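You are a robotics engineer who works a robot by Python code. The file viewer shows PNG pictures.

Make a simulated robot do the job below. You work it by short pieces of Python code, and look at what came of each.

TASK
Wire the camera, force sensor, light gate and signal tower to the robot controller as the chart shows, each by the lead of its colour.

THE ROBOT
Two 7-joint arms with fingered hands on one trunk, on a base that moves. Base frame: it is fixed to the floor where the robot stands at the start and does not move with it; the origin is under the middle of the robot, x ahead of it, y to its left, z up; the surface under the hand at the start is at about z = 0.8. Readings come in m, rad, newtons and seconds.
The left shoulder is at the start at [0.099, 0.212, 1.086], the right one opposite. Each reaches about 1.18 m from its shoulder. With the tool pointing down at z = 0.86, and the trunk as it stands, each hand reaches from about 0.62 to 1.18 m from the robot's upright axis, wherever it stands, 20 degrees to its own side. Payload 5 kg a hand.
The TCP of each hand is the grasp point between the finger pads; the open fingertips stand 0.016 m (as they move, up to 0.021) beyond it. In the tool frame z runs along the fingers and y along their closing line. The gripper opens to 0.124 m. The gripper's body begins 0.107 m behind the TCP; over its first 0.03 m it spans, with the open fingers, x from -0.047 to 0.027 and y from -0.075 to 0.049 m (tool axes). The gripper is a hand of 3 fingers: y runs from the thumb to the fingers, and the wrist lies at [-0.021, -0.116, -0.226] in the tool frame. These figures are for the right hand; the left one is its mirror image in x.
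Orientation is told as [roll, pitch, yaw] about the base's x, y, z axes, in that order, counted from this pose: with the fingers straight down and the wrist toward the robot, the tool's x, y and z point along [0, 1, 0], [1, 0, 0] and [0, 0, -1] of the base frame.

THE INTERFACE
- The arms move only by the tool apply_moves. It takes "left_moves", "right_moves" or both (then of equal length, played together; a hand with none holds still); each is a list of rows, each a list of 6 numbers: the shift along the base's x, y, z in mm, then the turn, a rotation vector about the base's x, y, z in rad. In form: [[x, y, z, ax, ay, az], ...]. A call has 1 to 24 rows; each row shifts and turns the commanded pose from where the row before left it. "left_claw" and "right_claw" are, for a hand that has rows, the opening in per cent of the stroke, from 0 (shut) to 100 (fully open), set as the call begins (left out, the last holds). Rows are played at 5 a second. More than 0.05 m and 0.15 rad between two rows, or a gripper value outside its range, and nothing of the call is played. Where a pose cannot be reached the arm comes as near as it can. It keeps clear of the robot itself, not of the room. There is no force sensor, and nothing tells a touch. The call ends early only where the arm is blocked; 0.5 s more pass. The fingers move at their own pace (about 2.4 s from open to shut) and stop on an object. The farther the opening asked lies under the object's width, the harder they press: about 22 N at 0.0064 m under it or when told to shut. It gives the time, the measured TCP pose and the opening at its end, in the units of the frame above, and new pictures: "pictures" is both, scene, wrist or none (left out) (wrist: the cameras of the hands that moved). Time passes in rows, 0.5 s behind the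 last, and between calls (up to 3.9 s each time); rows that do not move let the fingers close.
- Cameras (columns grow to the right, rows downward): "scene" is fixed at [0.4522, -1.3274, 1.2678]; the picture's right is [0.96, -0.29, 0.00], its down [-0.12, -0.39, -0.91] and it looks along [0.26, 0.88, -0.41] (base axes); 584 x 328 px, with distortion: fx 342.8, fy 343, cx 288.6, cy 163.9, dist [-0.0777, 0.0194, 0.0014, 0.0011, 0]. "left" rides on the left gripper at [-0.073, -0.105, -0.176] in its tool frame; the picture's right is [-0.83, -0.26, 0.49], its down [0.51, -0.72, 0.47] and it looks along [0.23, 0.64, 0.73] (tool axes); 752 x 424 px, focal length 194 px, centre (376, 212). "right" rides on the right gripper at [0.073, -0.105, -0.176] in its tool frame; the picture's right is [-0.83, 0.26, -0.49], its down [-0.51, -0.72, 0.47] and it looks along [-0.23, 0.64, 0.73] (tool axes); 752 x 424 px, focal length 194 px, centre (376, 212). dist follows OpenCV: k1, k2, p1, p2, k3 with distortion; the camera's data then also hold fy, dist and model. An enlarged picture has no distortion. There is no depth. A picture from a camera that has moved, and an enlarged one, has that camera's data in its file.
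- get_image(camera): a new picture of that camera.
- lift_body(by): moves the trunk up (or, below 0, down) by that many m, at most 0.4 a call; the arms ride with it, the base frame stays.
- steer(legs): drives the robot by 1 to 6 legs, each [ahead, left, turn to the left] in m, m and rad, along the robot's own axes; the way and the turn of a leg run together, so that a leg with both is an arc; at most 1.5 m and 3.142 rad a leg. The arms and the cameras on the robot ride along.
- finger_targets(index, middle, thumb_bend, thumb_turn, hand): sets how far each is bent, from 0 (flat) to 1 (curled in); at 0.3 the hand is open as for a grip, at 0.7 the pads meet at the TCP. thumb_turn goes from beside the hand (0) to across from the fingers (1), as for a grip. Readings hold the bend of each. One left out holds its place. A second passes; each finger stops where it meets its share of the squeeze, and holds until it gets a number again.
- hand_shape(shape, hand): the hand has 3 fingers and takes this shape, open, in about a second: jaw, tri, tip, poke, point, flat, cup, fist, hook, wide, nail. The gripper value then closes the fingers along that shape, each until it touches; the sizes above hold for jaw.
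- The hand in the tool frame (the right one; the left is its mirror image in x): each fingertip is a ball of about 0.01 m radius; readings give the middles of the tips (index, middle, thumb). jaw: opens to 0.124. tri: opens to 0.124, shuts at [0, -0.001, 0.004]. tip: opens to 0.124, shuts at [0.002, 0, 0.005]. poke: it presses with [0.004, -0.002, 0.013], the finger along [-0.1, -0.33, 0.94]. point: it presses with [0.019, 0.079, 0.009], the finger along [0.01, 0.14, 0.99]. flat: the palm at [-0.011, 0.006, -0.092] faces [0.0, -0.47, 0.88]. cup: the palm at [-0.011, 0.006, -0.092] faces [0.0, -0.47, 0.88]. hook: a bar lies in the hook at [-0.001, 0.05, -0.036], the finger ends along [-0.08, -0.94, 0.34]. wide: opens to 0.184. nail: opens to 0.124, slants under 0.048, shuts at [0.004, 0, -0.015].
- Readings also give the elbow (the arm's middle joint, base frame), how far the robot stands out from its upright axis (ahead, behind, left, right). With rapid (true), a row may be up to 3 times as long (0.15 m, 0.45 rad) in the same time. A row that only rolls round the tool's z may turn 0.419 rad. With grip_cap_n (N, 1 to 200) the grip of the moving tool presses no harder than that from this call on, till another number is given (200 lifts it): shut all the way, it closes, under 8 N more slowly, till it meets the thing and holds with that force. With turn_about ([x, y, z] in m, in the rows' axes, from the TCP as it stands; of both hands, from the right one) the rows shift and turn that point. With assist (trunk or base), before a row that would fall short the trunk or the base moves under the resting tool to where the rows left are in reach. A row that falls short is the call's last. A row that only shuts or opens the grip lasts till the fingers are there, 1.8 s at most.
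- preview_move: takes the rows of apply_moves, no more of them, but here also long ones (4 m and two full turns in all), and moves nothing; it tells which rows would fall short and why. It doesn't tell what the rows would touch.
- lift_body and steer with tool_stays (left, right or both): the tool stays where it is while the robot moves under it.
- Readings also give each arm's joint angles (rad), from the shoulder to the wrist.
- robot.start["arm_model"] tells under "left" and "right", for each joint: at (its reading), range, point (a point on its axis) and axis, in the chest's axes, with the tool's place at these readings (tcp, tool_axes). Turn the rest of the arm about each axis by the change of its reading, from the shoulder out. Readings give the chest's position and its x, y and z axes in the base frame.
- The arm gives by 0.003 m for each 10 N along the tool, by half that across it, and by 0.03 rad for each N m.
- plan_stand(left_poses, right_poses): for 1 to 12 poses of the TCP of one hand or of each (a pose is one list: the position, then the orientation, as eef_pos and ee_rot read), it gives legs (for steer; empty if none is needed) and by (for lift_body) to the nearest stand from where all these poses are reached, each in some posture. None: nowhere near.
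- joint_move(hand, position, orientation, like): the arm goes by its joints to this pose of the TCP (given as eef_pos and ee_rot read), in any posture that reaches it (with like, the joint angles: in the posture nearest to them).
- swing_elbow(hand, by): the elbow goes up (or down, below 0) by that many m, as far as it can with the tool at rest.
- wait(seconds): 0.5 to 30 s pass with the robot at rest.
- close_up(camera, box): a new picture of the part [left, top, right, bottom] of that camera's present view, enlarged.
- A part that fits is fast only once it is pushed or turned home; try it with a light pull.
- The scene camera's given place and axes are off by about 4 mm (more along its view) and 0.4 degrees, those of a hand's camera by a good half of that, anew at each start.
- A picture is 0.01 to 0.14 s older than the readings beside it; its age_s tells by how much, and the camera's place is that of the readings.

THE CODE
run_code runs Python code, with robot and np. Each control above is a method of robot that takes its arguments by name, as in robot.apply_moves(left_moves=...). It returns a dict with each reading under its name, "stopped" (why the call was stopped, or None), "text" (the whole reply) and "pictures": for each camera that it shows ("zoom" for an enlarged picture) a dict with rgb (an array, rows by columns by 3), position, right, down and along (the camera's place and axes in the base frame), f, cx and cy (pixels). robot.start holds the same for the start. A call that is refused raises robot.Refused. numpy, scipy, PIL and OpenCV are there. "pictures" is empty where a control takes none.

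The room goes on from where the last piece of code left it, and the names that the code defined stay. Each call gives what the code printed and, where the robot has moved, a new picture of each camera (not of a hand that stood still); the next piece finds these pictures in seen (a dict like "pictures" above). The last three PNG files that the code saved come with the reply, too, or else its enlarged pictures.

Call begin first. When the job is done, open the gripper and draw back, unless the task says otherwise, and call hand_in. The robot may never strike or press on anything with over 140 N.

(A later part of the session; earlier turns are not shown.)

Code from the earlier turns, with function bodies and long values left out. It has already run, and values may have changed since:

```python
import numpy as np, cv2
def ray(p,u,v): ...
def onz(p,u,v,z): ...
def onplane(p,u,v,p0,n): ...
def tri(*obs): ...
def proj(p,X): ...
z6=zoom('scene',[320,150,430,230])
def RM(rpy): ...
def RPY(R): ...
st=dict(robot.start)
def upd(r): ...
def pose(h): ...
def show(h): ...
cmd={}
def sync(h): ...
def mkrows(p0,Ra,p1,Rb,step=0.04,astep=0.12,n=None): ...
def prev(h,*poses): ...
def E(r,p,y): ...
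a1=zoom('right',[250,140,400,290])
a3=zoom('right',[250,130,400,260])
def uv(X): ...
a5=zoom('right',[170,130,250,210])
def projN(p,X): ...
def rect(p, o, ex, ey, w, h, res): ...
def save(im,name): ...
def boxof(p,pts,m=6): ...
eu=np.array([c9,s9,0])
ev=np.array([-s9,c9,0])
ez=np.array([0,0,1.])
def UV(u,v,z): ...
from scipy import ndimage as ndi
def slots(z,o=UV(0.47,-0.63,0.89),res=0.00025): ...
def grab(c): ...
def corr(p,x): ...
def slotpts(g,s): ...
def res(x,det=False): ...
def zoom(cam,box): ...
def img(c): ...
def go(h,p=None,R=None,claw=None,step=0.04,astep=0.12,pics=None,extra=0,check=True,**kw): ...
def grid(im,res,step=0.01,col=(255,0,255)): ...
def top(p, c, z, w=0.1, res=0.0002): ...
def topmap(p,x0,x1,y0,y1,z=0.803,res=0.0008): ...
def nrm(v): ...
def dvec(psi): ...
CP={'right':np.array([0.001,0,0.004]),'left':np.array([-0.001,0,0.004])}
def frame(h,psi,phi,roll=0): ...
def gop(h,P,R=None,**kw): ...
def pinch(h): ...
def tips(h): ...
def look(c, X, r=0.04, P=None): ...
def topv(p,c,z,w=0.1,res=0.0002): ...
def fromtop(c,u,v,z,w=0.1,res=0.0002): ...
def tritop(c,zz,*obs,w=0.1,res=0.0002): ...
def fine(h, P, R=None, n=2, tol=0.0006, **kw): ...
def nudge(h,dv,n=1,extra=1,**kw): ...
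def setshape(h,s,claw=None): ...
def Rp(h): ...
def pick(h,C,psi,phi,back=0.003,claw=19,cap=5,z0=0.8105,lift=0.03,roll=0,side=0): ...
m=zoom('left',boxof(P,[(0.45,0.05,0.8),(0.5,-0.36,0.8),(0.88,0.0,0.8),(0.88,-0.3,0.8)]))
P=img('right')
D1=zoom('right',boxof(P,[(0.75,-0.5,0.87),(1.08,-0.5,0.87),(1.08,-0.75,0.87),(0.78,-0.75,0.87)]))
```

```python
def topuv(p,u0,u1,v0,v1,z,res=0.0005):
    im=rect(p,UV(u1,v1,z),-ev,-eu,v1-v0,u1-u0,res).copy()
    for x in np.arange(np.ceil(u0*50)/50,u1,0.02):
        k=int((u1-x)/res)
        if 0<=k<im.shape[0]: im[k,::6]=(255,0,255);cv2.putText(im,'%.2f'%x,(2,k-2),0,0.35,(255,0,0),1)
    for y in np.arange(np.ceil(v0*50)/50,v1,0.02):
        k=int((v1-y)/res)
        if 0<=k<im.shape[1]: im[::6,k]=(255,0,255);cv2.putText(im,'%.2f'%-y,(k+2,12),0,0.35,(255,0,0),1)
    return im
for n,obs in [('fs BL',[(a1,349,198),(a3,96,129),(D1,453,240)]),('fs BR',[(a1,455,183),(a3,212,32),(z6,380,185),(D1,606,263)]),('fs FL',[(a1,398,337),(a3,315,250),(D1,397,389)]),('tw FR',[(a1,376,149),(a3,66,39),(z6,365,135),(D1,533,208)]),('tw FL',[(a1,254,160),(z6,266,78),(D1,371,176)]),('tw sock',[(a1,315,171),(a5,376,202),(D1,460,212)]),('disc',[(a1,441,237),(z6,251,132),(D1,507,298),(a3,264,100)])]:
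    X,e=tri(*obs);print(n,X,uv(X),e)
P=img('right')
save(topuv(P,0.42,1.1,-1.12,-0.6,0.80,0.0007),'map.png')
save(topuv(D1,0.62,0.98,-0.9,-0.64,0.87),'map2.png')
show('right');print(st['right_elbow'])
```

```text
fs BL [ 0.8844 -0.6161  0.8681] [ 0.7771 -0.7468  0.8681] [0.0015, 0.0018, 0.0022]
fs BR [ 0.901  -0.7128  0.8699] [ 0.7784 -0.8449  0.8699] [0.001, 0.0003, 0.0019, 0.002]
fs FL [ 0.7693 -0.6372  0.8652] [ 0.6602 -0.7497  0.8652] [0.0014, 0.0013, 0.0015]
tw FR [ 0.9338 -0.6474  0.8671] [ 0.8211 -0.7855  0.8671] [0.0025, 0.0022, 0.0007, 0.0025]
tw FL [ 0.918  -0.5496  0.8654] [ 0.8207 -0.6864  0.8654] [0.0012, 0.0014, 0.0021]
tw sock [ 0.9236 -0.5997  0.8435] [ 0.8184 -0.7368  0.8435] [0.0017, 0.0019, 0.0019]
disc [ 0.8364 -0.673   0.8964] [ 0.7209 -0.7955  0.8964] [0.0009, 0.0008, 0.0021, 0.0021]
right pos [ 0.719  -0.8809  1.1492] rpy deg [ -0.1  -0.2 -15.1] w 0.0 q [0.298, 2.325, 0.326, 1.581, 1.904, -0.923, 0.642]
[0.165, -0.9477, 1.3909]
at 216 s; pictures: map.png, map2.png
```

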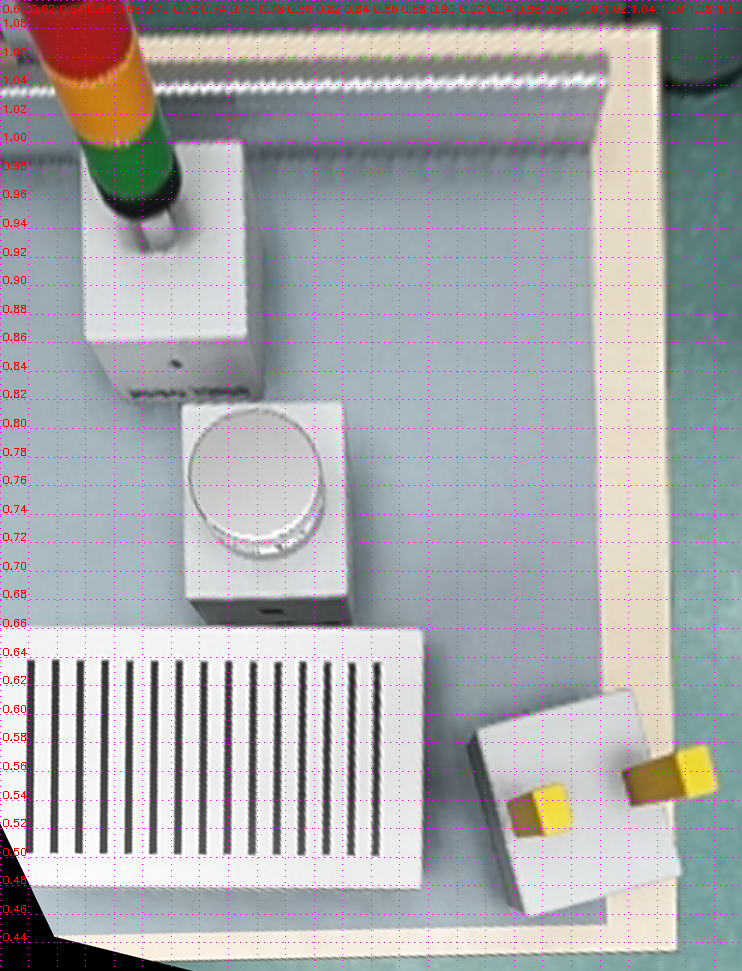

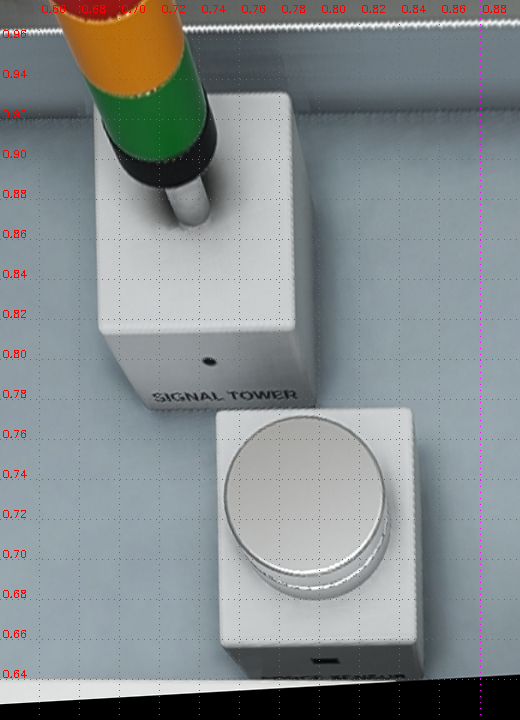

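```python
FS0=UV(0.719,-0.797,0)
r=upd(robot.swing_elbow(hand='right',by=-0.12));show('right');print(st['right_elbow'])
upd(robot.hand_shape(shape='jaw',hand='right'));sync('right')
Rf=E(0,0,9)
prev('right',(UV(0.719,-0.794,0.96),Rf),(UV(0.719,-0.794,0.888),Rf),(UV(0.719,-0.865,0.893),Rf),(UV(0.835,-0.865,0.893),Rf))
go('right',UV(0.719,-0.794,0.96),Rf,claw=78,extra=2);show('right');print(tips('right'))
zs=look('scene',UV(0.719,-0.797,0.9),0.08)
```

```text
right pos [ 0.719  -0.8804  1.1493] rpy deg [ -0.1  -0.2 -15.2] w 0.0 q [-0.012, 2.068, 0.922, 1.58, 1.562, -1.258, 0.703]
[0.191, -1.0147, 1.2767]
every row is in reach
right fingertips at the last pose, as now bent (base frame): [[1.026, -0.706, 0.888], [1.032, -0.73, 0.888], [0.892, -0.735, 0.891]]
right pos [ 0.8354 -0.6739  0.9615] rpy deg [0.2 0.  9.1] w 0.0958 q [-0.422, 2.342, 0.986, 1.515, 1.599, -0.834, 0.585]
[[ 0.8909 -0.6563  0.9561]
 [ 0.8947 -0.6801  0.9567]
 [ 0.7779 -0.6831  0.9573]]
at 223 s; pictures: scene, right, 296_zoom.png
```

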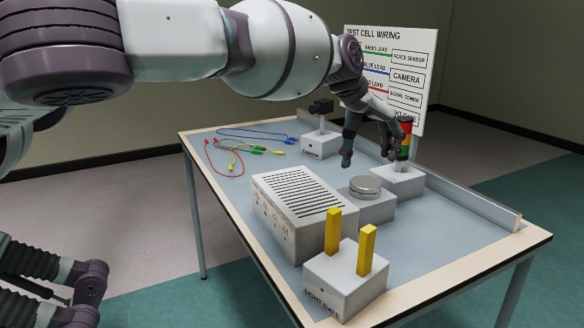

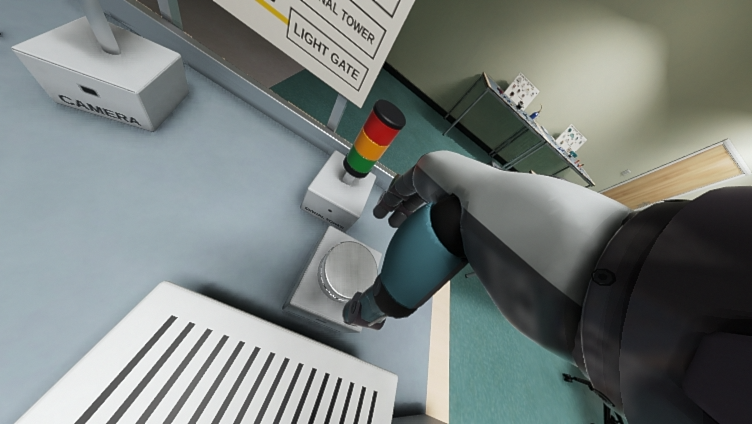

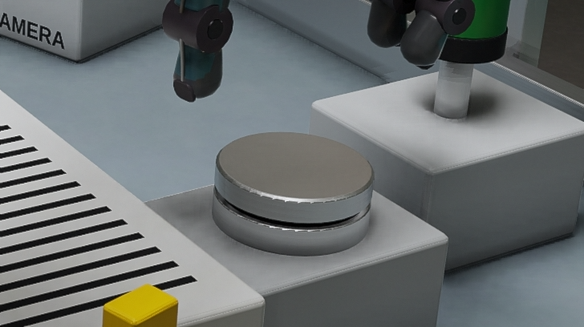

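```python
sync('right');go('right',UV(0.719,-0.794,0.889),Rf,step=0.012,extra=2);print(tips('right'))
nudge('right',(0,0,0),extra=6,right_claw=0,grip_cap_n=25);print(pose('right')[0],st['right_gripper_width'],st['right_fingertips'])
zs=look('scene',UV(0.719,-0.797,0.85),0.08)
nudge('right',(0,0,0.008),n=4,extra=2);print(pose('right')[0],st['right_gripper_width'],st['right_fingertips'])
zs=look('scene',UV(0.719,-0.797,0.85),0.08)
```

```text
[[ 0.8915 -0.6538  0.8833]
 [ 0.8953 -0.6776  0.8841]
 [ 0.7785 -0.6805  0.8849]]
[ 0.8363 -0.6709  0.8892] 0.0654 [[0.008, 0.0423, 0.0053], [-0.0158, 0.0433, 0.0042], [0.0003, -0.0451, 0.0036]]
[ 0.8358 -0.6702  0.8898] 0.0649 [[0.008, 0.0423, 0.0053], [-0.0161, 0.0433, 0.0046], [0.0003, -0.0451, 0.0036]]
at 229 s; pictures: scene, right, 301_zoom.png, 303_zoom.png
```

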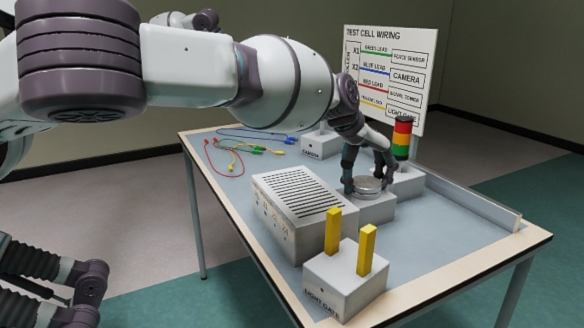

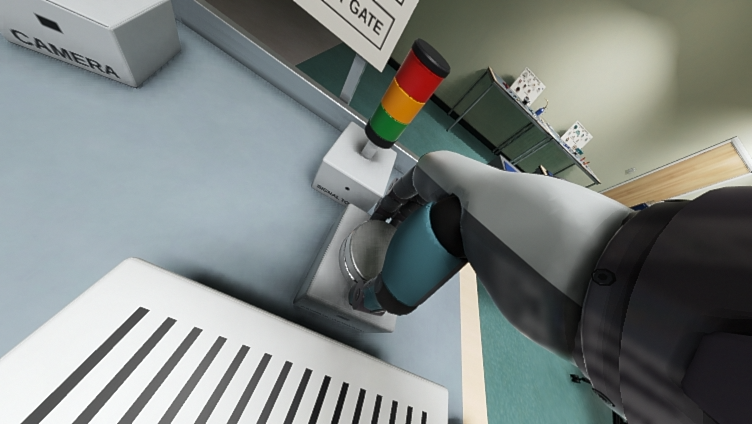

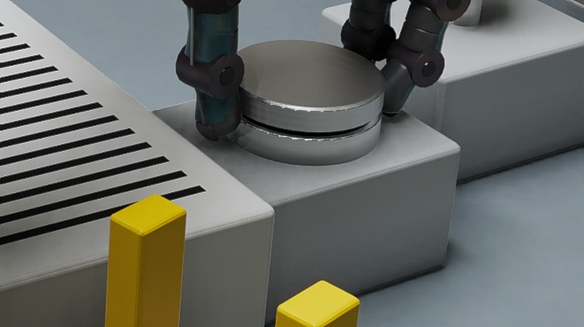

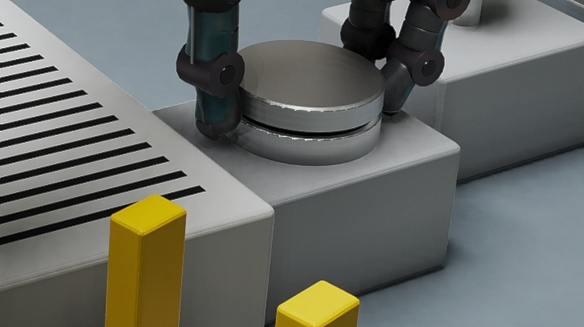

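```python
zA=look('scene',UV(0.76,-0.845,0.83),0.05);p0=pose('right')[0];print(cmd['right'][0],p0)
nudge('right',-0.003*ev,n=3,extra=3);print(uv(pose('right')[0]-p0)*1000,st['right_ee_rot'],st['right_fingertips'])
zB=look('scene',UV(0.76,-0.845,0.83),0.05)
print(cv2.phaseCorrelate(zA['rgb'].mean(2)[130:,200:450],zB['rgb'].mean(2)[130:,200:450]))
nudge('right',0.003*ev,n=3,extra=1)
nudge('right',(0,0,-0.008),n=2,extra=2);print(uv(pose('right')[0]-p0)*1000)
```

```text
[ 0.8344 -0.6717  0.897 ] [ 0.8358 -0.6702  0.8898]
[-0.9886 -1.7671 -0.5   ] [-0.003, 0.003, 0.156] [[0.0089, 0.0413, 0.0049], [-0.0155, 0.0435, 0.0055], [0.0012, -0.045, 0.0027]]
((0.18492390206975529, 0.12309595787878891), 0.9644726656374211)
[-1.8668 -0.9193  1.1   ]
at 232 s; pictures: scene, 305_zoom.png, 307_zoom.png
```

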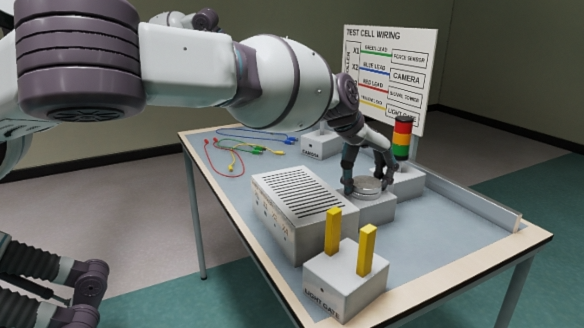

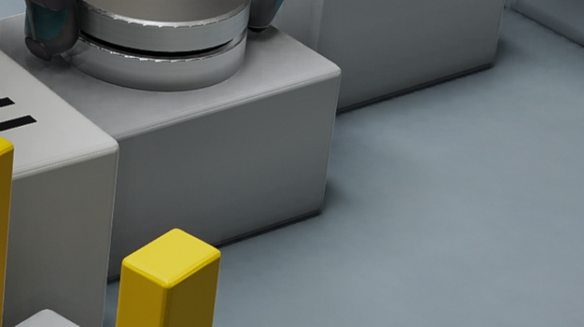

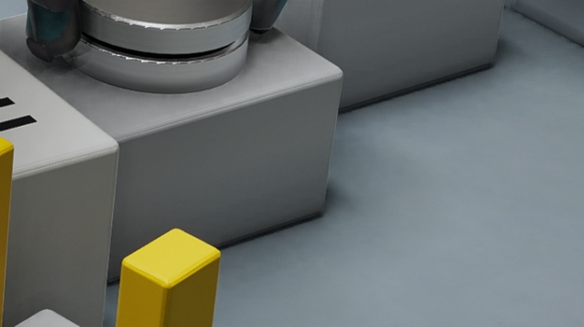

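```python
nudge('right',(0,0,0.009),n=3,extra=1);print(uv(pose('right')[0]),uv(cmd['right'][0]),st['right_fingertips'])
nudge('right',-0.02*ev,n=5,extra=2);print(uv(pose('right')[0]),uv(cmd['right'][0]),st['right_ee_rot'],st['right_fingertips'])
zs=look('scene',UV(0.719,-0.817,0.85),0.08)
```

```text
[ 0.7198 -0.7932  0.8913] [ 0.719 -0.794  0.898] [[0.0077, 0.0417, 0.0044], [-0.0155, 0.0435, 0.0055], [-0.0002, -0.0449, 0.0036]]
[ 0.7191 -0.8116  0.8924] [ 0.719 -0.814  0.898] [-0.001, 0.001, 0.153] [[0.0092, 0.0416, 0.0046], [-0.0153, 0.0434, 0.0048], [-0.0002, -0.0449, 0.0036]]
at 234 s; pictures: scene, right, 313_zoom.png
```

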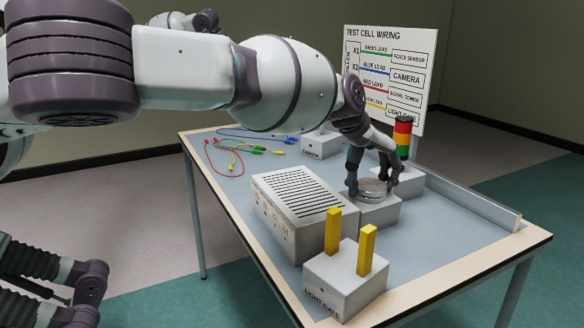

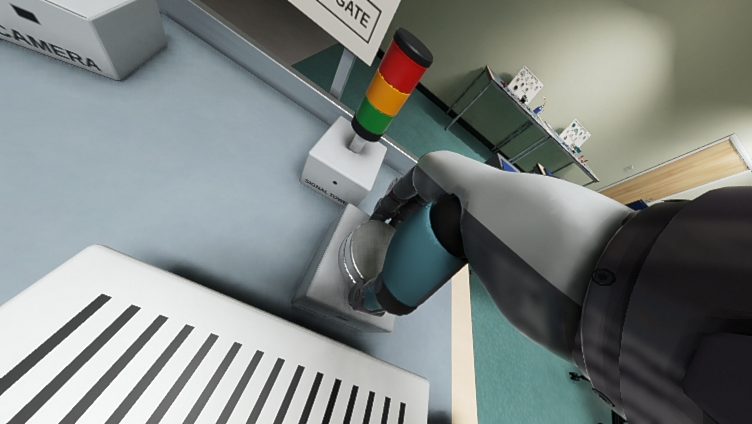

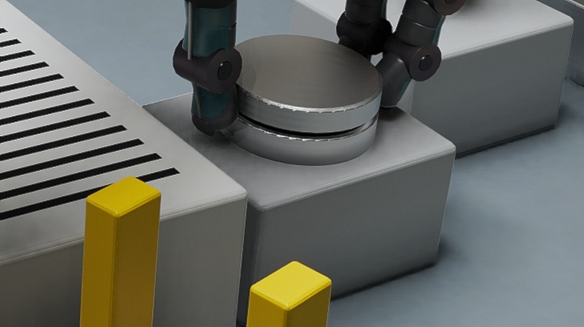

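```python
nudge('right',-0.056*ev,n=8,extra=1);print(uv(pose('right')[0]),st['right_gripper_width'])
nudge('right',0.12*eu,n=15,extra=2);print(uv(pose('right')[0]),st['right_gripper_width'],st['right_ee_rot'])
nudge('right',(0,0,-0.009),n=3,extra=2);print(uv(pose('right')[0]))
nudge('right',(0,0,0),extra=4,right_claw=80)
nudge('right',(0,0,0.07),n=5,extra=1)
sync('right');go('right',UV(0.70,-0.90,1.02),E(0,0,0),claw=30,extra=2)
```

```text
[ 0.7203 -0.8649  0.902 ] 0.0651
[ 0.8395 -0.8692  0.8981] 0.0646 [-0.001, 0.002, 0.148]
[ 0.8388 -0.8686  0.8974]
at 247 s; pictures: scene, right
```

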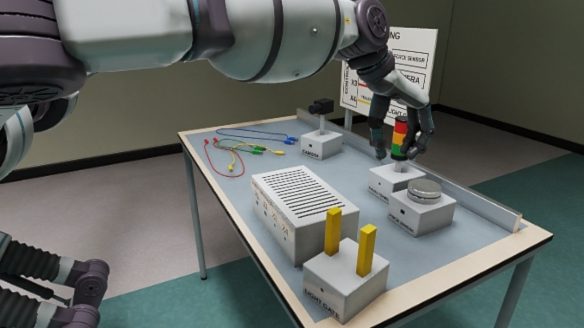

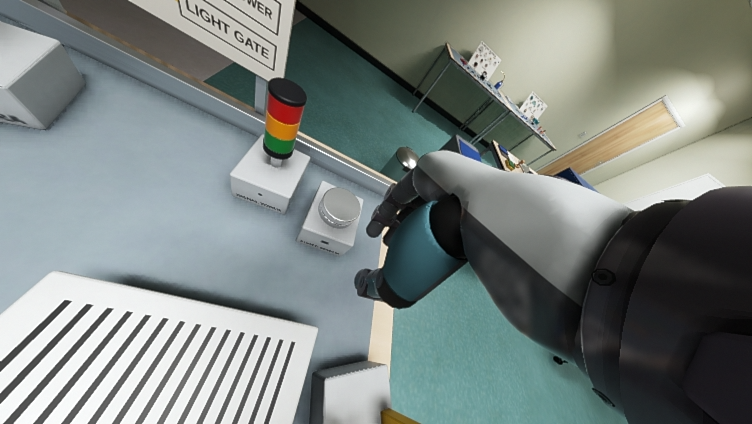

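```python
def blob(p,X,d,w=0.03,res=0.0001,k=0.45):
    # middle of the dark socket near X on the face whose inward normal is d; gives pixel and size
    l=np.cross(ez,d);o=np.array(X)+l*w/2+ez*w/2
    im=rect(p,o,-l,-ez,w,w,res);g=ndi.gaussian_filter(im.astype(float).mean(2),1.5)
    bg=np.median(g[g>1]);lab,n=ndi.label((g<k*bg)&(g>0.5))
    best=None
    for i in range(1,n+1):
        ys,xs=np.nonzero(lab==i)
        if len(xs)*res*res<15e-6 or xs.min()==0 or ys.min()==0 or xs.max()==g.shape[1]-1 or ys.max()==g.shape[0]-1: continue
        dd=np.hypot(xs.mean()-w/res/2,ys.mean()-w/res/2)
        if best is None or dd<best[0]: best=(dd,xs.mean(),ys.mean(),(xs.max()-xs.min()+1)*res,(ys.max()-ys.min()+1)*res)
    if best is None: return None,im
    Y=o-l*best[1]*res-ez*best[2]*res
    im=im.copy();cv2.drawMarker(im,(int(best[1]),int(best[2])),(255,0,255),cv2.MARKER_CROSS,20,1)
    return (p,*proj(p,Y),best[3],best[4]),im
SOCK={'fs':[UV(0.779,-0.872,0.8435),9],'tower':[UV(0.819,-0.7368,0.8435),9]}
OBS={k:[] for k in SOCK}
def obs(c,names):
    P=None if c=='scene' else img(c);ims=[]
    for n in names:
        X,psi=SOCK[n];z=look(c,X,0.03,P);b,im=blob(z,X,dvec(psi),w=0.04)
        ims.append(im[::2,::2])
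        if b: OBS.setdefault(n,[]).append(b);print(c,n,onplane(z,b[1],b[2],X,dvec(psi)),np.array(b[3:]))
    return ims
ims=obs('scene',['fs','tower'])+obs('right',['fs','tower'])
F1=zoom('right',[215,130,375,270])
sync('right');go('right',UV(0.70,-0.80,1.0),frame('right',9,25),extra=3)
ims2=obs('right',['fs','tower']);F2=img('right')
go('right',UV(0.68,-0.84,0.99),frame('right',40,35),extra=3)
ims2+=obs('right',['fs','tower']);F3=img('right')
save(np.vstack([np.hstack(ims),np.hstack(ims2)]),'s.png')
for n in OBS:
    X,e=tri(*[b[:3] for b in OBS[n]]);print(n,X,uv(X),e)
```

```text
scene fs [ 0.9055 -0.7373  0.8402] [0.0132 0.0091]
scene tower [ 0.9241 -0.5993  0.8445] [0.0066 0.0064]
right fs [ 0.9069 -0.7461  0.8287] [0.0135 0.0093]
right tower [ 0.9242 -0.5999  0.8406] [0.0066 0.0063]
right tower [ 0.9242 -0.5997  0.8461] [0.0063 0.0058]
right fs [ 0.907  -0.7469  0.8311] [0.0136 0.0093]
right tower [ 0.9241 -0.5994  0.8418] [0.0066 0.0064]
fs [ 0.8993 -0.7441  0.8449] [ 0.7719 -0.8756  0.8449] [0.0008, 0.0005, 0.0007]
tower [ 0.9235 -0.6001  0.8442] [ 0.8182 -0.7371  0.8442] [0.0007, 0.0013, 0.0014, 0.0008]
at 253 s; pictures: scene, right, s.png
```

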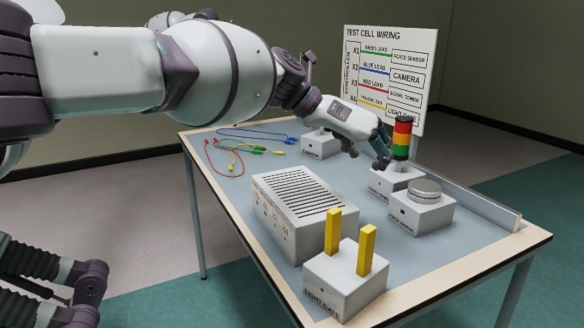

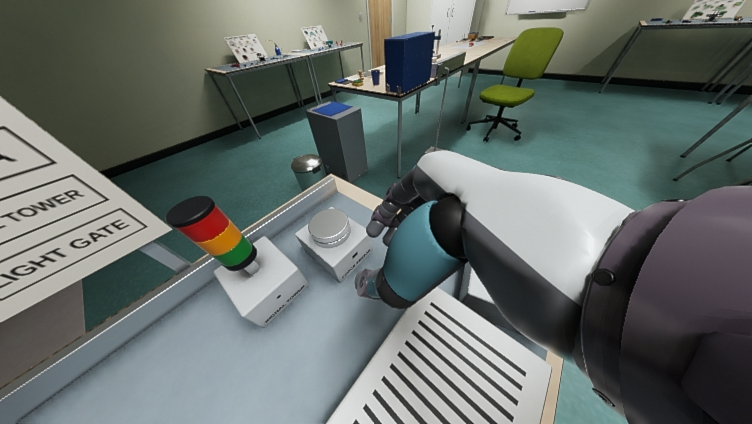

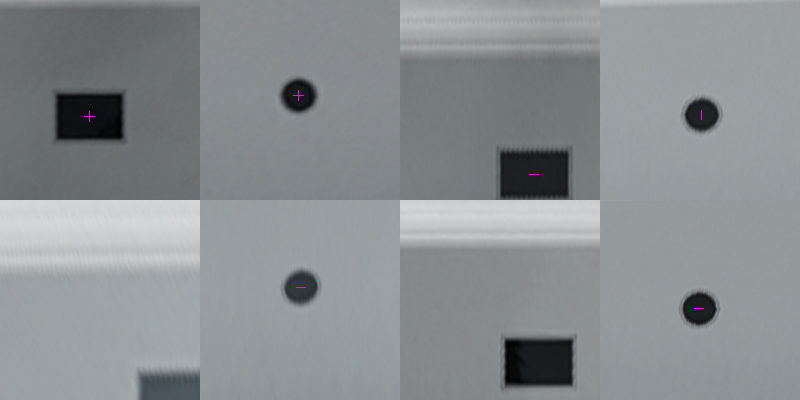

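```python
SOCK['fs'][0]=np.array([0.8993,-0.7441,0.8445]);SOCK['tower'][0]=np.array([0.9235,-0.6001,0.8442])
z=zoom('right',[205,195,385,335])
save(np.hstack([topuv(D,0.74,0.96,-0.95,-0.67,0.868) for D in(F1,z)]),'map.png')
sync('right');go('right',(0.66,-0.58,1.0),frame('right',9,25),extra=1)
prev('right',((0.68,-0.19,0.90),frame('right',-30,25)),((0.68,-0.19,0.80),frame('right',-30,25)))
sync('left');gop('left',(0.74,-0.05,0.90),frame('left',-70,0),extra=2)
c=(0.68,-0.17);z=look('left',(*c,0.81),0.06);save(np.hstack([topv(z,c,0.816),cv2.resize(z['rgb'],(887,500))]),'t.png')
```

```text
right hand would fall short: row 1, 2 (row 1: joint 2, 6 at its end (1 is at the shoulder); short by 0.363 m and 0.611 rad; another posture of the arm reaches the last pose; with assist the robot looks for a place from which the rows are in reach)
right fingertips at the last pose, as now bent (base frame): [[0.672, -0.217, 0.8], [0.654, -0.206, 0.789], [0.699, -0.165, 0.796]]
  track err mm [-4.   1.5 -1. ] deg [-0.3 -0.1 -0.3]
at 256 s; pictures: scene, right, left, map.png, t.png
```

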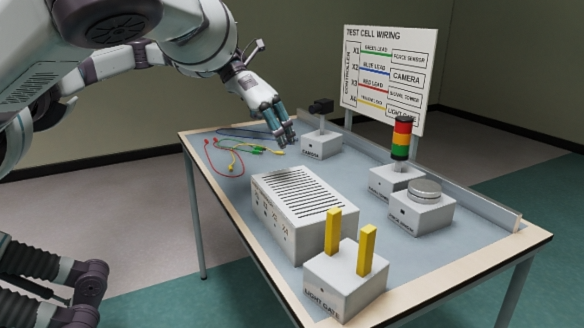

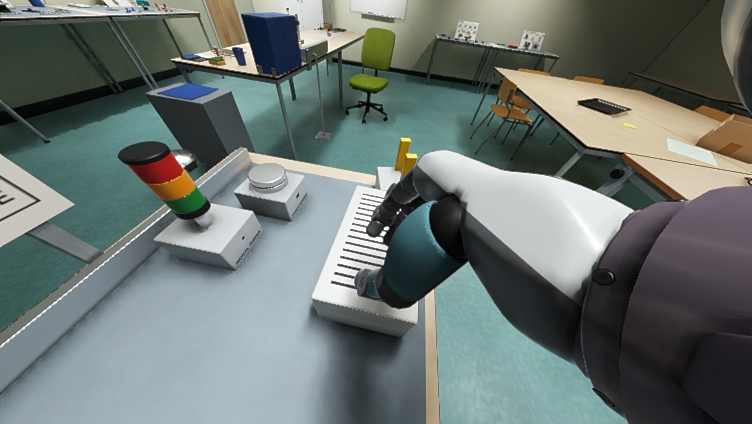

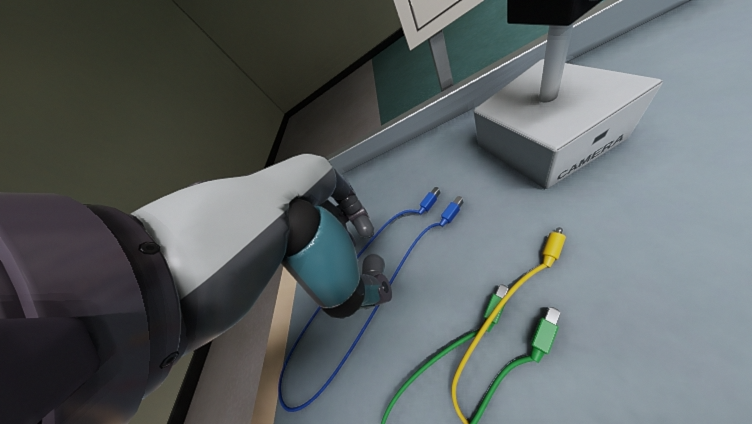

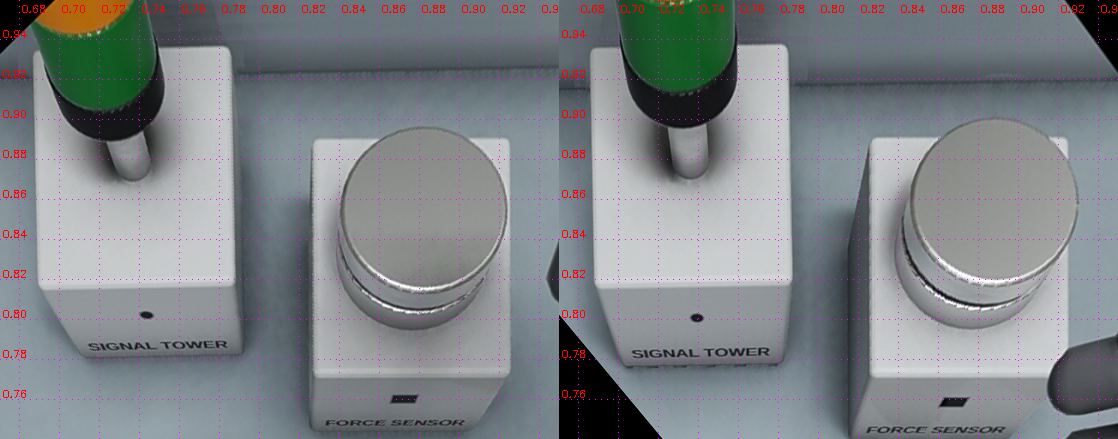

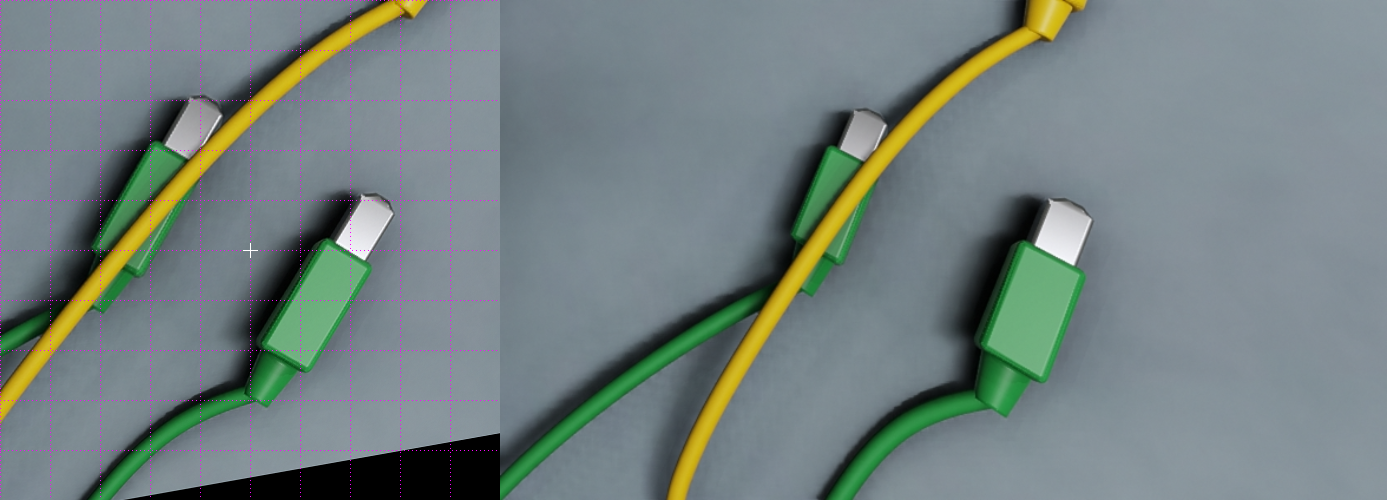

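```python
SOCK['fs'][1]=9.2;SOCK['tower'][1]=9.7
sync('left');gop('left',(0.70,-0.05,0.98),frame('left',-70,0))
sync('right');go('right',(0.62,-0.70,1.08),frame('right',9,25))
setshape('right','nail',19)
r=upd(robot.steer(legs=[[0.02,0.22,-0.15]]));print(r['text'])
sync('left');sync('right')
def tcp(h,P,psi,phi):
    R=frame(h,psi,phi);return (np.array(P)-R@CP[h],R)
prev('right',tcp('right',(0.70,-0.45,0.95),0,25),tcp('right',(0.70,-0.45,0.81),0,25),tcp('right',(0.70,-0.45,0.81),-30,25),tcp('right',(0.70,-0.45,0.95),0,25),tcp('right',(0.87,-0.75,0.95),9,25),tcp('right',(0.88,-0.75,0.85),9,25),tcp('right',(0.56,-0.6,0.95),9,25),tcp('right',(0.56,-0.6,0.85),9,25),tcp('right',(0.58,-0.77,0.85),9,25),tcp('right',(0.6,-0.94,0.85),25,25))
```

```text
track err mm [-2.3 -3.3 -0.4] deg [ 0.1 -0.1 -0.1]
clock: 266.1
left_eef_pos: [0.7769, 0.0432, 0.9634]
left_ee_rot: [0.008, 0.0, 0.263]
left_gripper_width: 0.0242
left_shape: nail
left_bend: [0.72, 0.93, 0.5, 1.0]
left_fingertips: [[-0.0062, 0.0216, -0.0138], [0.0126, -0.005, -0.0572], [-0.0029, -0.0218, -0.016]]
left_joint angles: [2.485, 1.084, -1.698, 1.92, 1.124, -1.436, 1.257]
left_elbow: [0.3878, 0.3799, 1.1511]
right_eef_pos: [0.5994, -0.5911, 1.078]
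right_ee_rot: [0.444, -0.038, -1.654]
right_gripper_width: 0.0231
right_shape: nail
right_bend: [0.72, 0.93, 0.5, 1.0]
right_fingertips: [[0.0046, 0.0216, -0.0139], [-0.0125, -0.0045, -0.0574], [0.0026, -0.0224, -0.0164]]
right_joint angles: [-0.105, 2.255, 1.009, 2.131, 1.356, -1.817, 2.677]
right_elbow: [0.2025, -0.7887, 1.3115]
trunk travel left (down, up): [-0.274, 0.289]
robot x, y, heading: [-0.0432, -0.1825, -0.142]
stands out: [0.856, 0.297, 0.702, 0.654]
chest position: [0.036, -0.1968, 1.0977]
chest axes: [[0.7987, -0.1159, -0.5904], [0.1441, 0.9896, 0.0006], [0.5842, -0.0855, 0.8071]]
right hand would fall short: row 3, 4 (row 3: joint 2, 6, 7 at its end (1 is at the shoulder); short by 0.001 m and 0.332 rad; another posture of the arm reaches the last pose; with assist the robot looks for a place from which the rows are in reach)
right fingertips at the last pose, as now bent (base frame): [[0.61, -0.961, 0.849], [0.569, -0.95, 0.881], [0.591, -0.921, 0.851]]
at 266 s; pictures: scene, right, left
```

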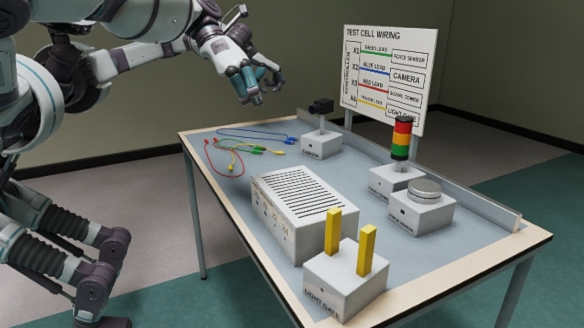

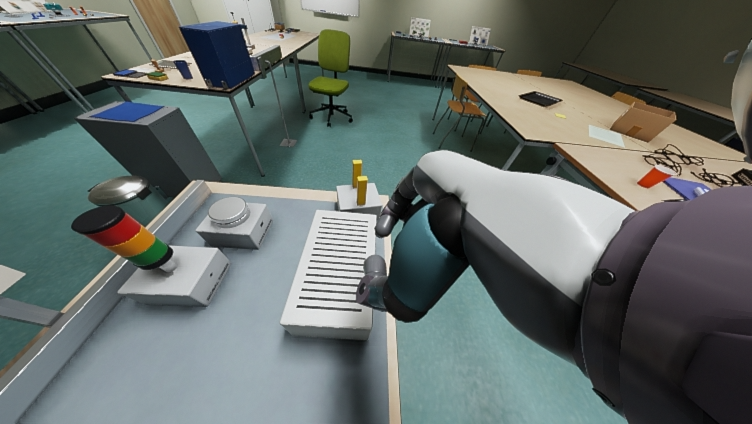

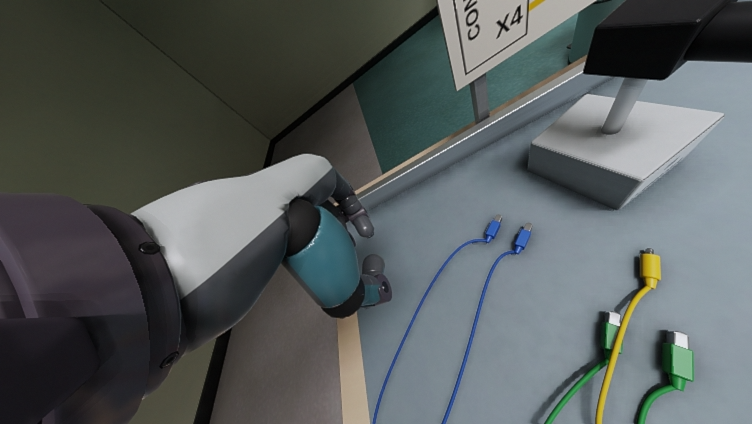

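```python
sync('right');go('right',(0.50,-0.80,1.10),frame('right',30,25))
setshape('left','tip',15);sync('left')
prev('left',tcp('left',(0.669,-0.183,0.9),-30,0),tcp('left',(0.669,-0.183,0.813),-30,0),tcp('left',(0.70,-0.42,0.9),15,0),tcp('left',(0.70,-0.42,0.813),15,0))
prev('left',tcp('left',(0.669,-0.183,0.9),-120,0),tcp('left',(0.669,-0.183,0.9),150,0),tcp('left',(0.669,-0.183,0.813),150,0),tcp('left',(0.70,-0.42,0.9),195,0),tcp('left',(0.70,-0.42,0.813),195,0))
```

```text
track err mm [-0.5 -1.1 -2.8] deg [ 0.   0.1 -0. ]
every row is in reach
left fingertips at the last pose, as now bent (base frame): [[0.695, -0.402, 0.812], [0.69, -0.433, 0.872], [0.706, -0.439, 0.811]]
every row is in reach
left fingertips at the last pose, as now bent (base frame): [[0.705, -0.439, 0.812], [0.711, -0.407, 0.872], [0.695, -0.401, 0.811]]
at 272 s; pictures: scene, right, left
```

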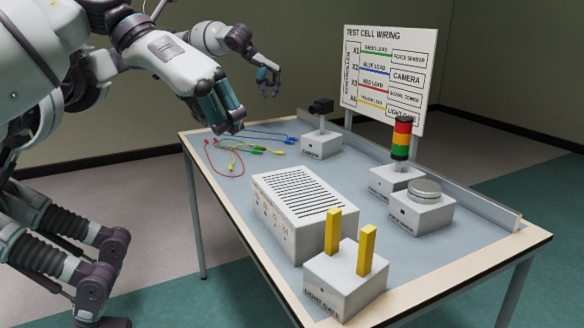

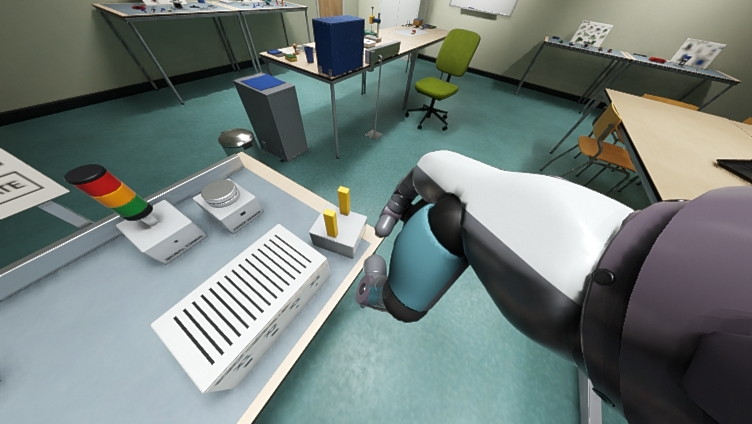

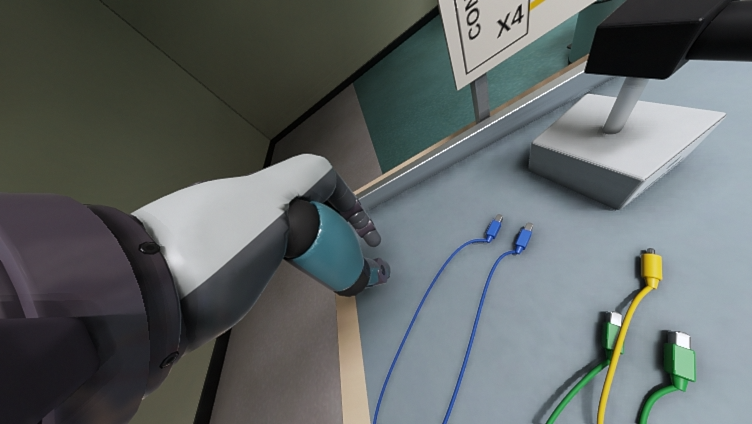

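```python
pick('left',(0.669,-0.183),-30,0,back=0,claw=15,cap=6,z0=0.8135,lift=0.024)
z=look('left',pinch('left'),0.04);zs=look('scene',pinch('left'),0.05)
```

```text
track err mm [ 0.7 -2.7 -1.2] deg [ 0.1 -0.1 -0.3]
left pinch [ 0.6697 -0.1849  0.8269] err mm [ 0.7 -1.9 -0.6]
[ 0.6663 -0.1806  0.8173] [0.8164 0.8164]
0 [ 0.6678 -0.18    0.8161] [0.8152 0.8152]
1 [ 0.6662 -0.1805  0.8141] [0.8133 0.8132]
2 [ 0.6671 -0.1792  0.8127] [0.8118 0.8118]
shut [ 0.6671 -0.1796  0.8127] 0.0039 [-0.0036, 0.0109, 0.006] [-0.0001, -0.0166, 0.0041]
lifted [ 0.6673 -0.1804  0.8364] 0.0035 [-0.0036, 0.0109, 0.006] [0.0, -0.0165, 0.0042]
at 283 s; pictures: scene, left, 380_zoom.png, 381_zoom.png
```

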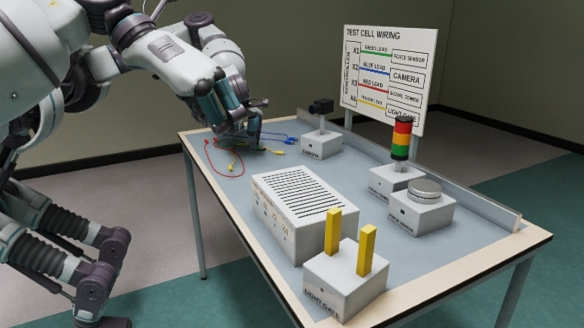

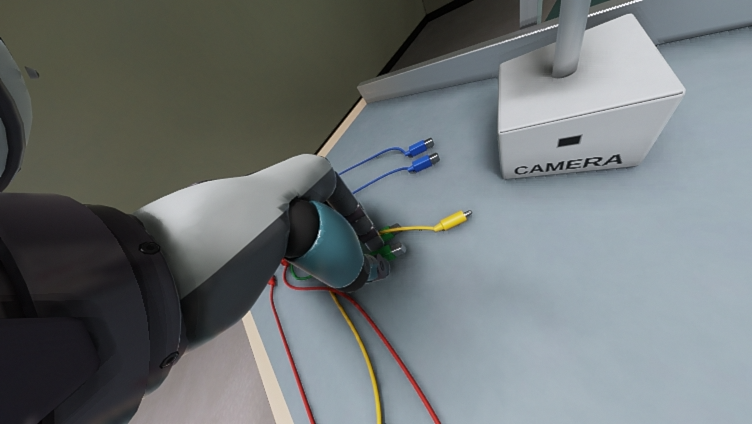

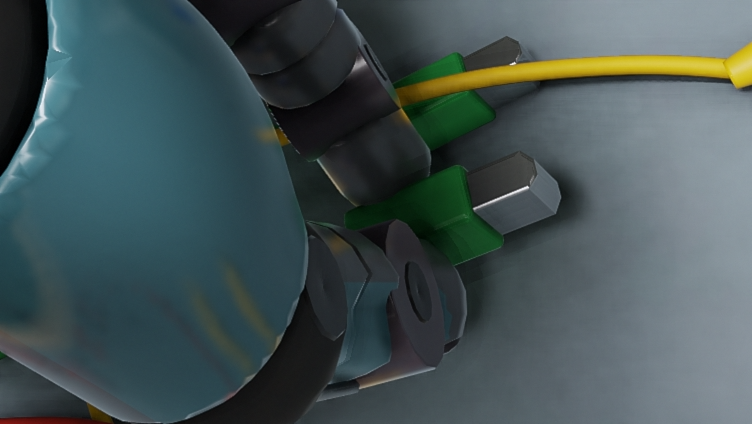

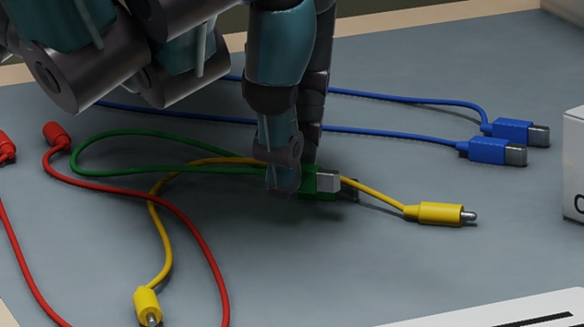

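```python
sync('left')
gop('left',(0.66,-0.22,0.90),step=0.015)
gop('left',(0.70,-0.44,0.88),frame('left',15,0),step=0.02,astep=0.08)
gop('left',(0.71,-0.44,0.825),step=0.015)
fine('left',np.array((0.71,-0.44,0.8138)),step=0.005,n=1)
print(st['left_gripper_width'])
z=look('left',pinch('left'),0.04)
nudge('left',(0,0,0),extra=3,left_claw=30);print(tips('left'))
z=look('left',pinch('left'),0.04);zs=look('scene',(0.66,-0.3,0.81),0.12)
```

```text
left pinch [ 0.7095 -0.4397  0.8147] err mm [-0.5  0.3  0.9]
0.0028
[[ 0.7008 -0.4127  0.8169]
 [ 0.7    -0.4524  0.8758]
 [ 0.7213 -0.4735  0.8122]]
at 293 s; pictures: scene, left, 392_zoom.png, 395_zoom.png, 396_zoom.png
```

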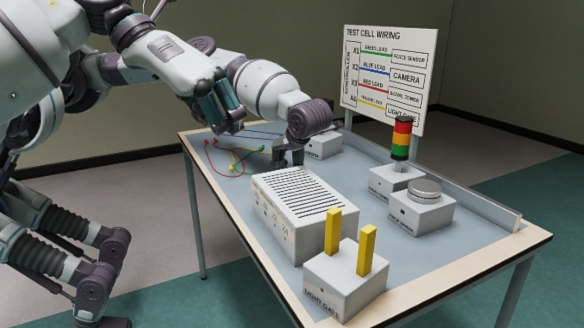

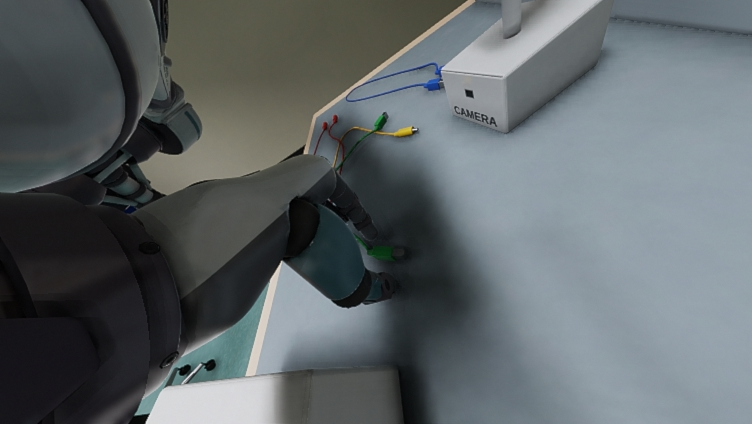

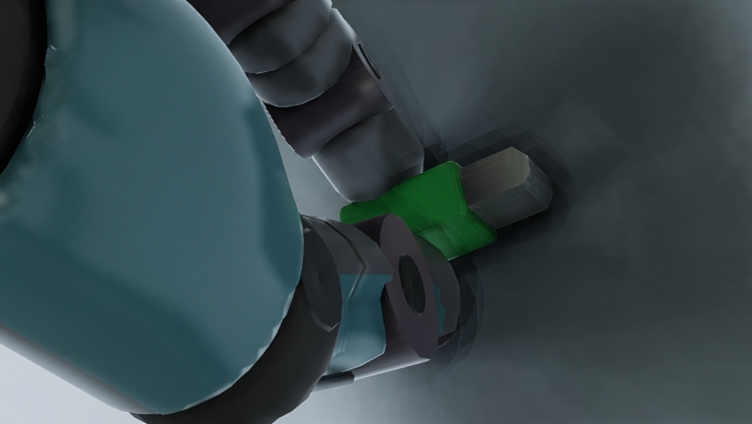

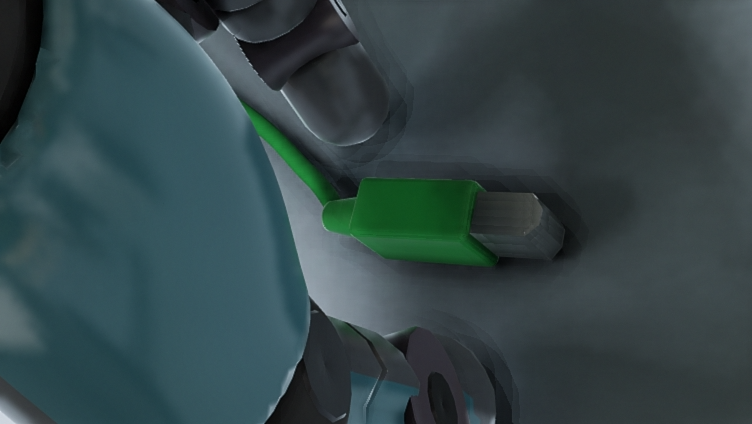

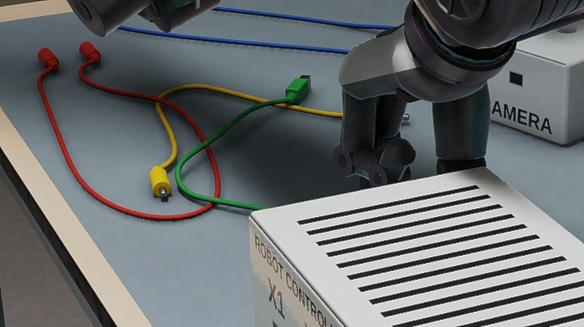

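```python
c=(0.71,-0.44);z=look('left',(*c,0.81),0.05)
def gain(im,g=0.6): return (255*(im/255.)**g).astype(np.uint8)
save(gain(topv(z,c,0.816)),'t.png')
```

```text
at 293 s; pictures: t.png
```

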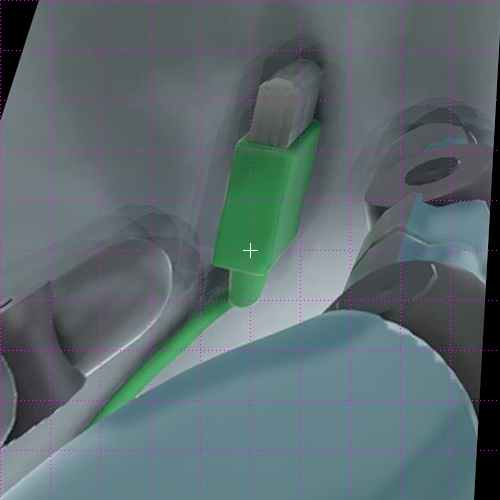

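```python
def tipover(h,C,psi,sgn=1,z=0.817,push=0.014,pre=True):
    P=np.array([C[0],C[1],z]);l=dvec(psi+90)*sgn
    if pre:
        sync(h);gop(h,P+(0,0,0.04),frame(h,psi,0),claw=30)
    fine(h,P+0.008*l,frame(h,psi,0),step=0.01,n=1)
    nudge(h,(0.007+push)*l,n=7,extra=2)
tipover('left',(0.7186,-0.4404),-11,pre=False)
z=look('left',pinch('left'),0.05)
save(gain(z['rgb']),'t.png')
```

```text
left pinch [ 0.7192 -0.4311  0.8164] err mm [-0.9  1.4 -0.6]
at 297 s; pictures: scene, left, t.png
```

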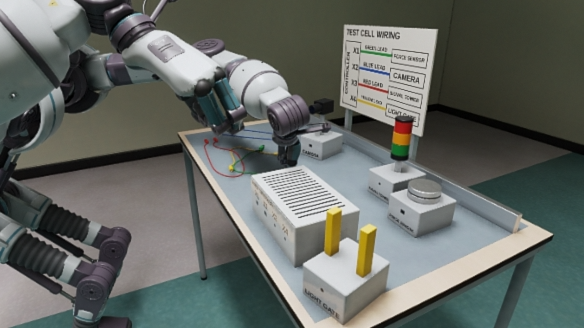

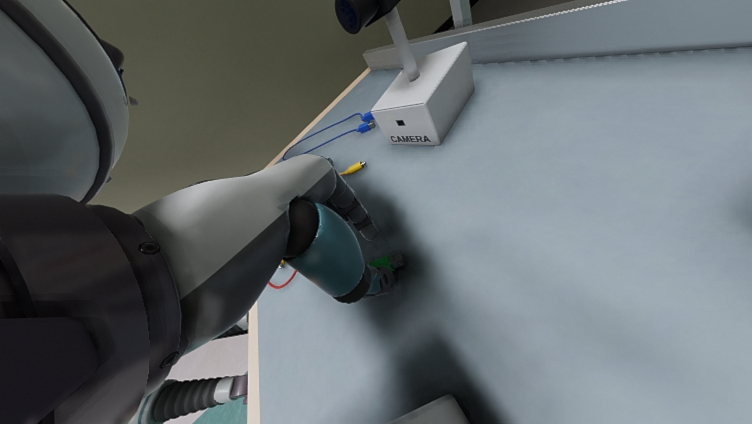

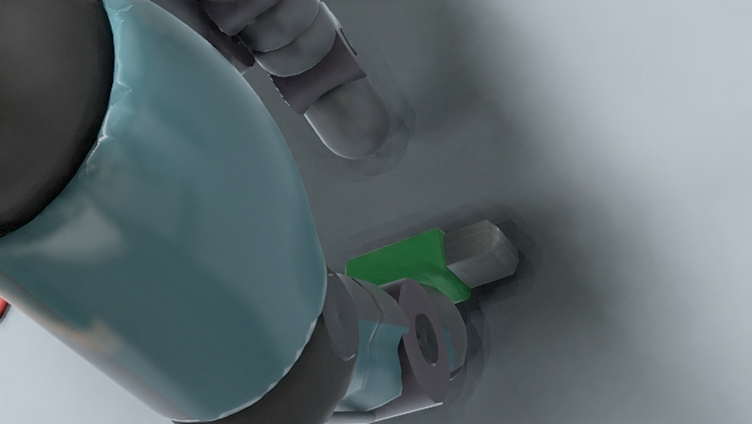

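```python
l=dvec(79)
nudge('left',-0.003*l);sync('left');p=pinch('left');nudge('left',(0,0,0.8142-p[2]));print(pinch('left'),tips('left')[2])
nudge('left',0.002*l,extra=0)
nudge('left',0.014*l+0.009*ez,n=5,extra=2)
z=look('left',pinch('left'),0.05)
save(gain(z['rgb']),'t.png')
```

```text
[ 0.7223 -0.4161  0.815 ] [ 0.7176 -0.4446  0.8134]
at 300 s; pictures: scene, left, t.png
```

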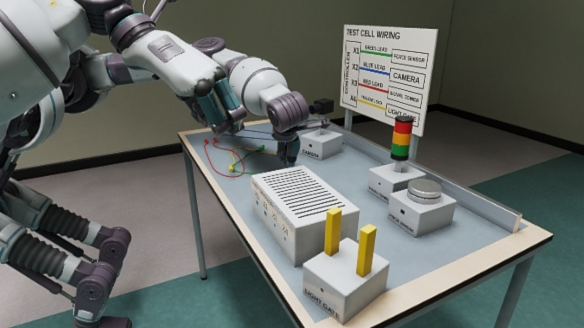

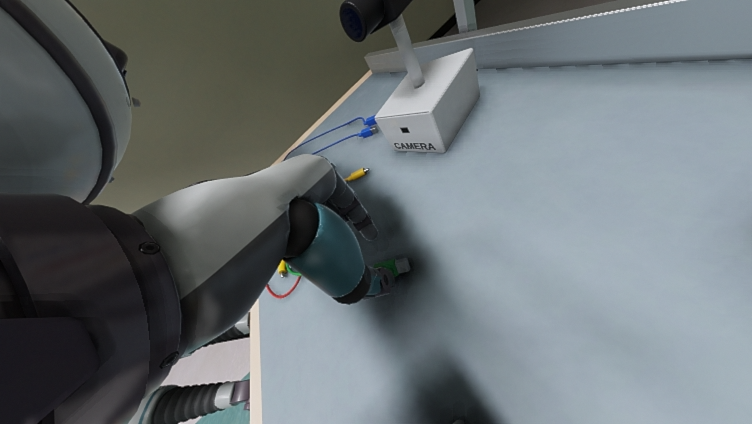

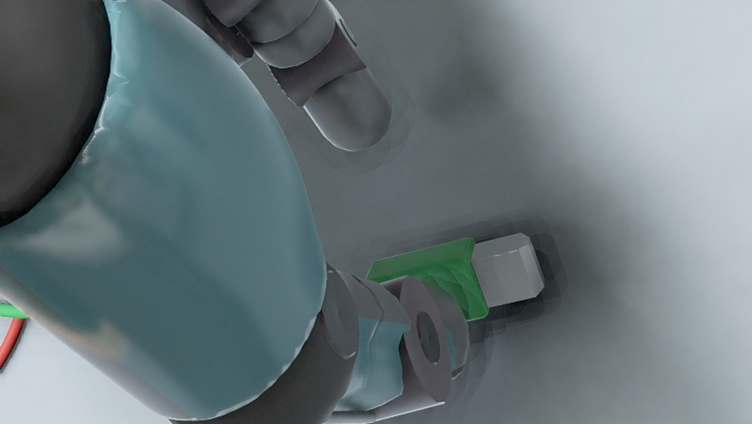

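```python
nudge('left',0.009*l-0.001*ez,n=4,extra=2)
z=look('left',pinch('left'),0.05)
nudge('left',(0,0,0.05),n=3)
sync('left');gop('left',(0.70,-0.33,0.90),frame('left',-50,0),extra=2)
c=(0.725,-0.41);z2_=look('left',(*c,0.81),0.05)
save(np.hstack([gain(topv(z2_,c,0.811),0.8),cv2.resize(gain(z['rgb']),(887,500))]),'t.png')
```

```text
at 305 s; pictures: scene, left, t.png
```

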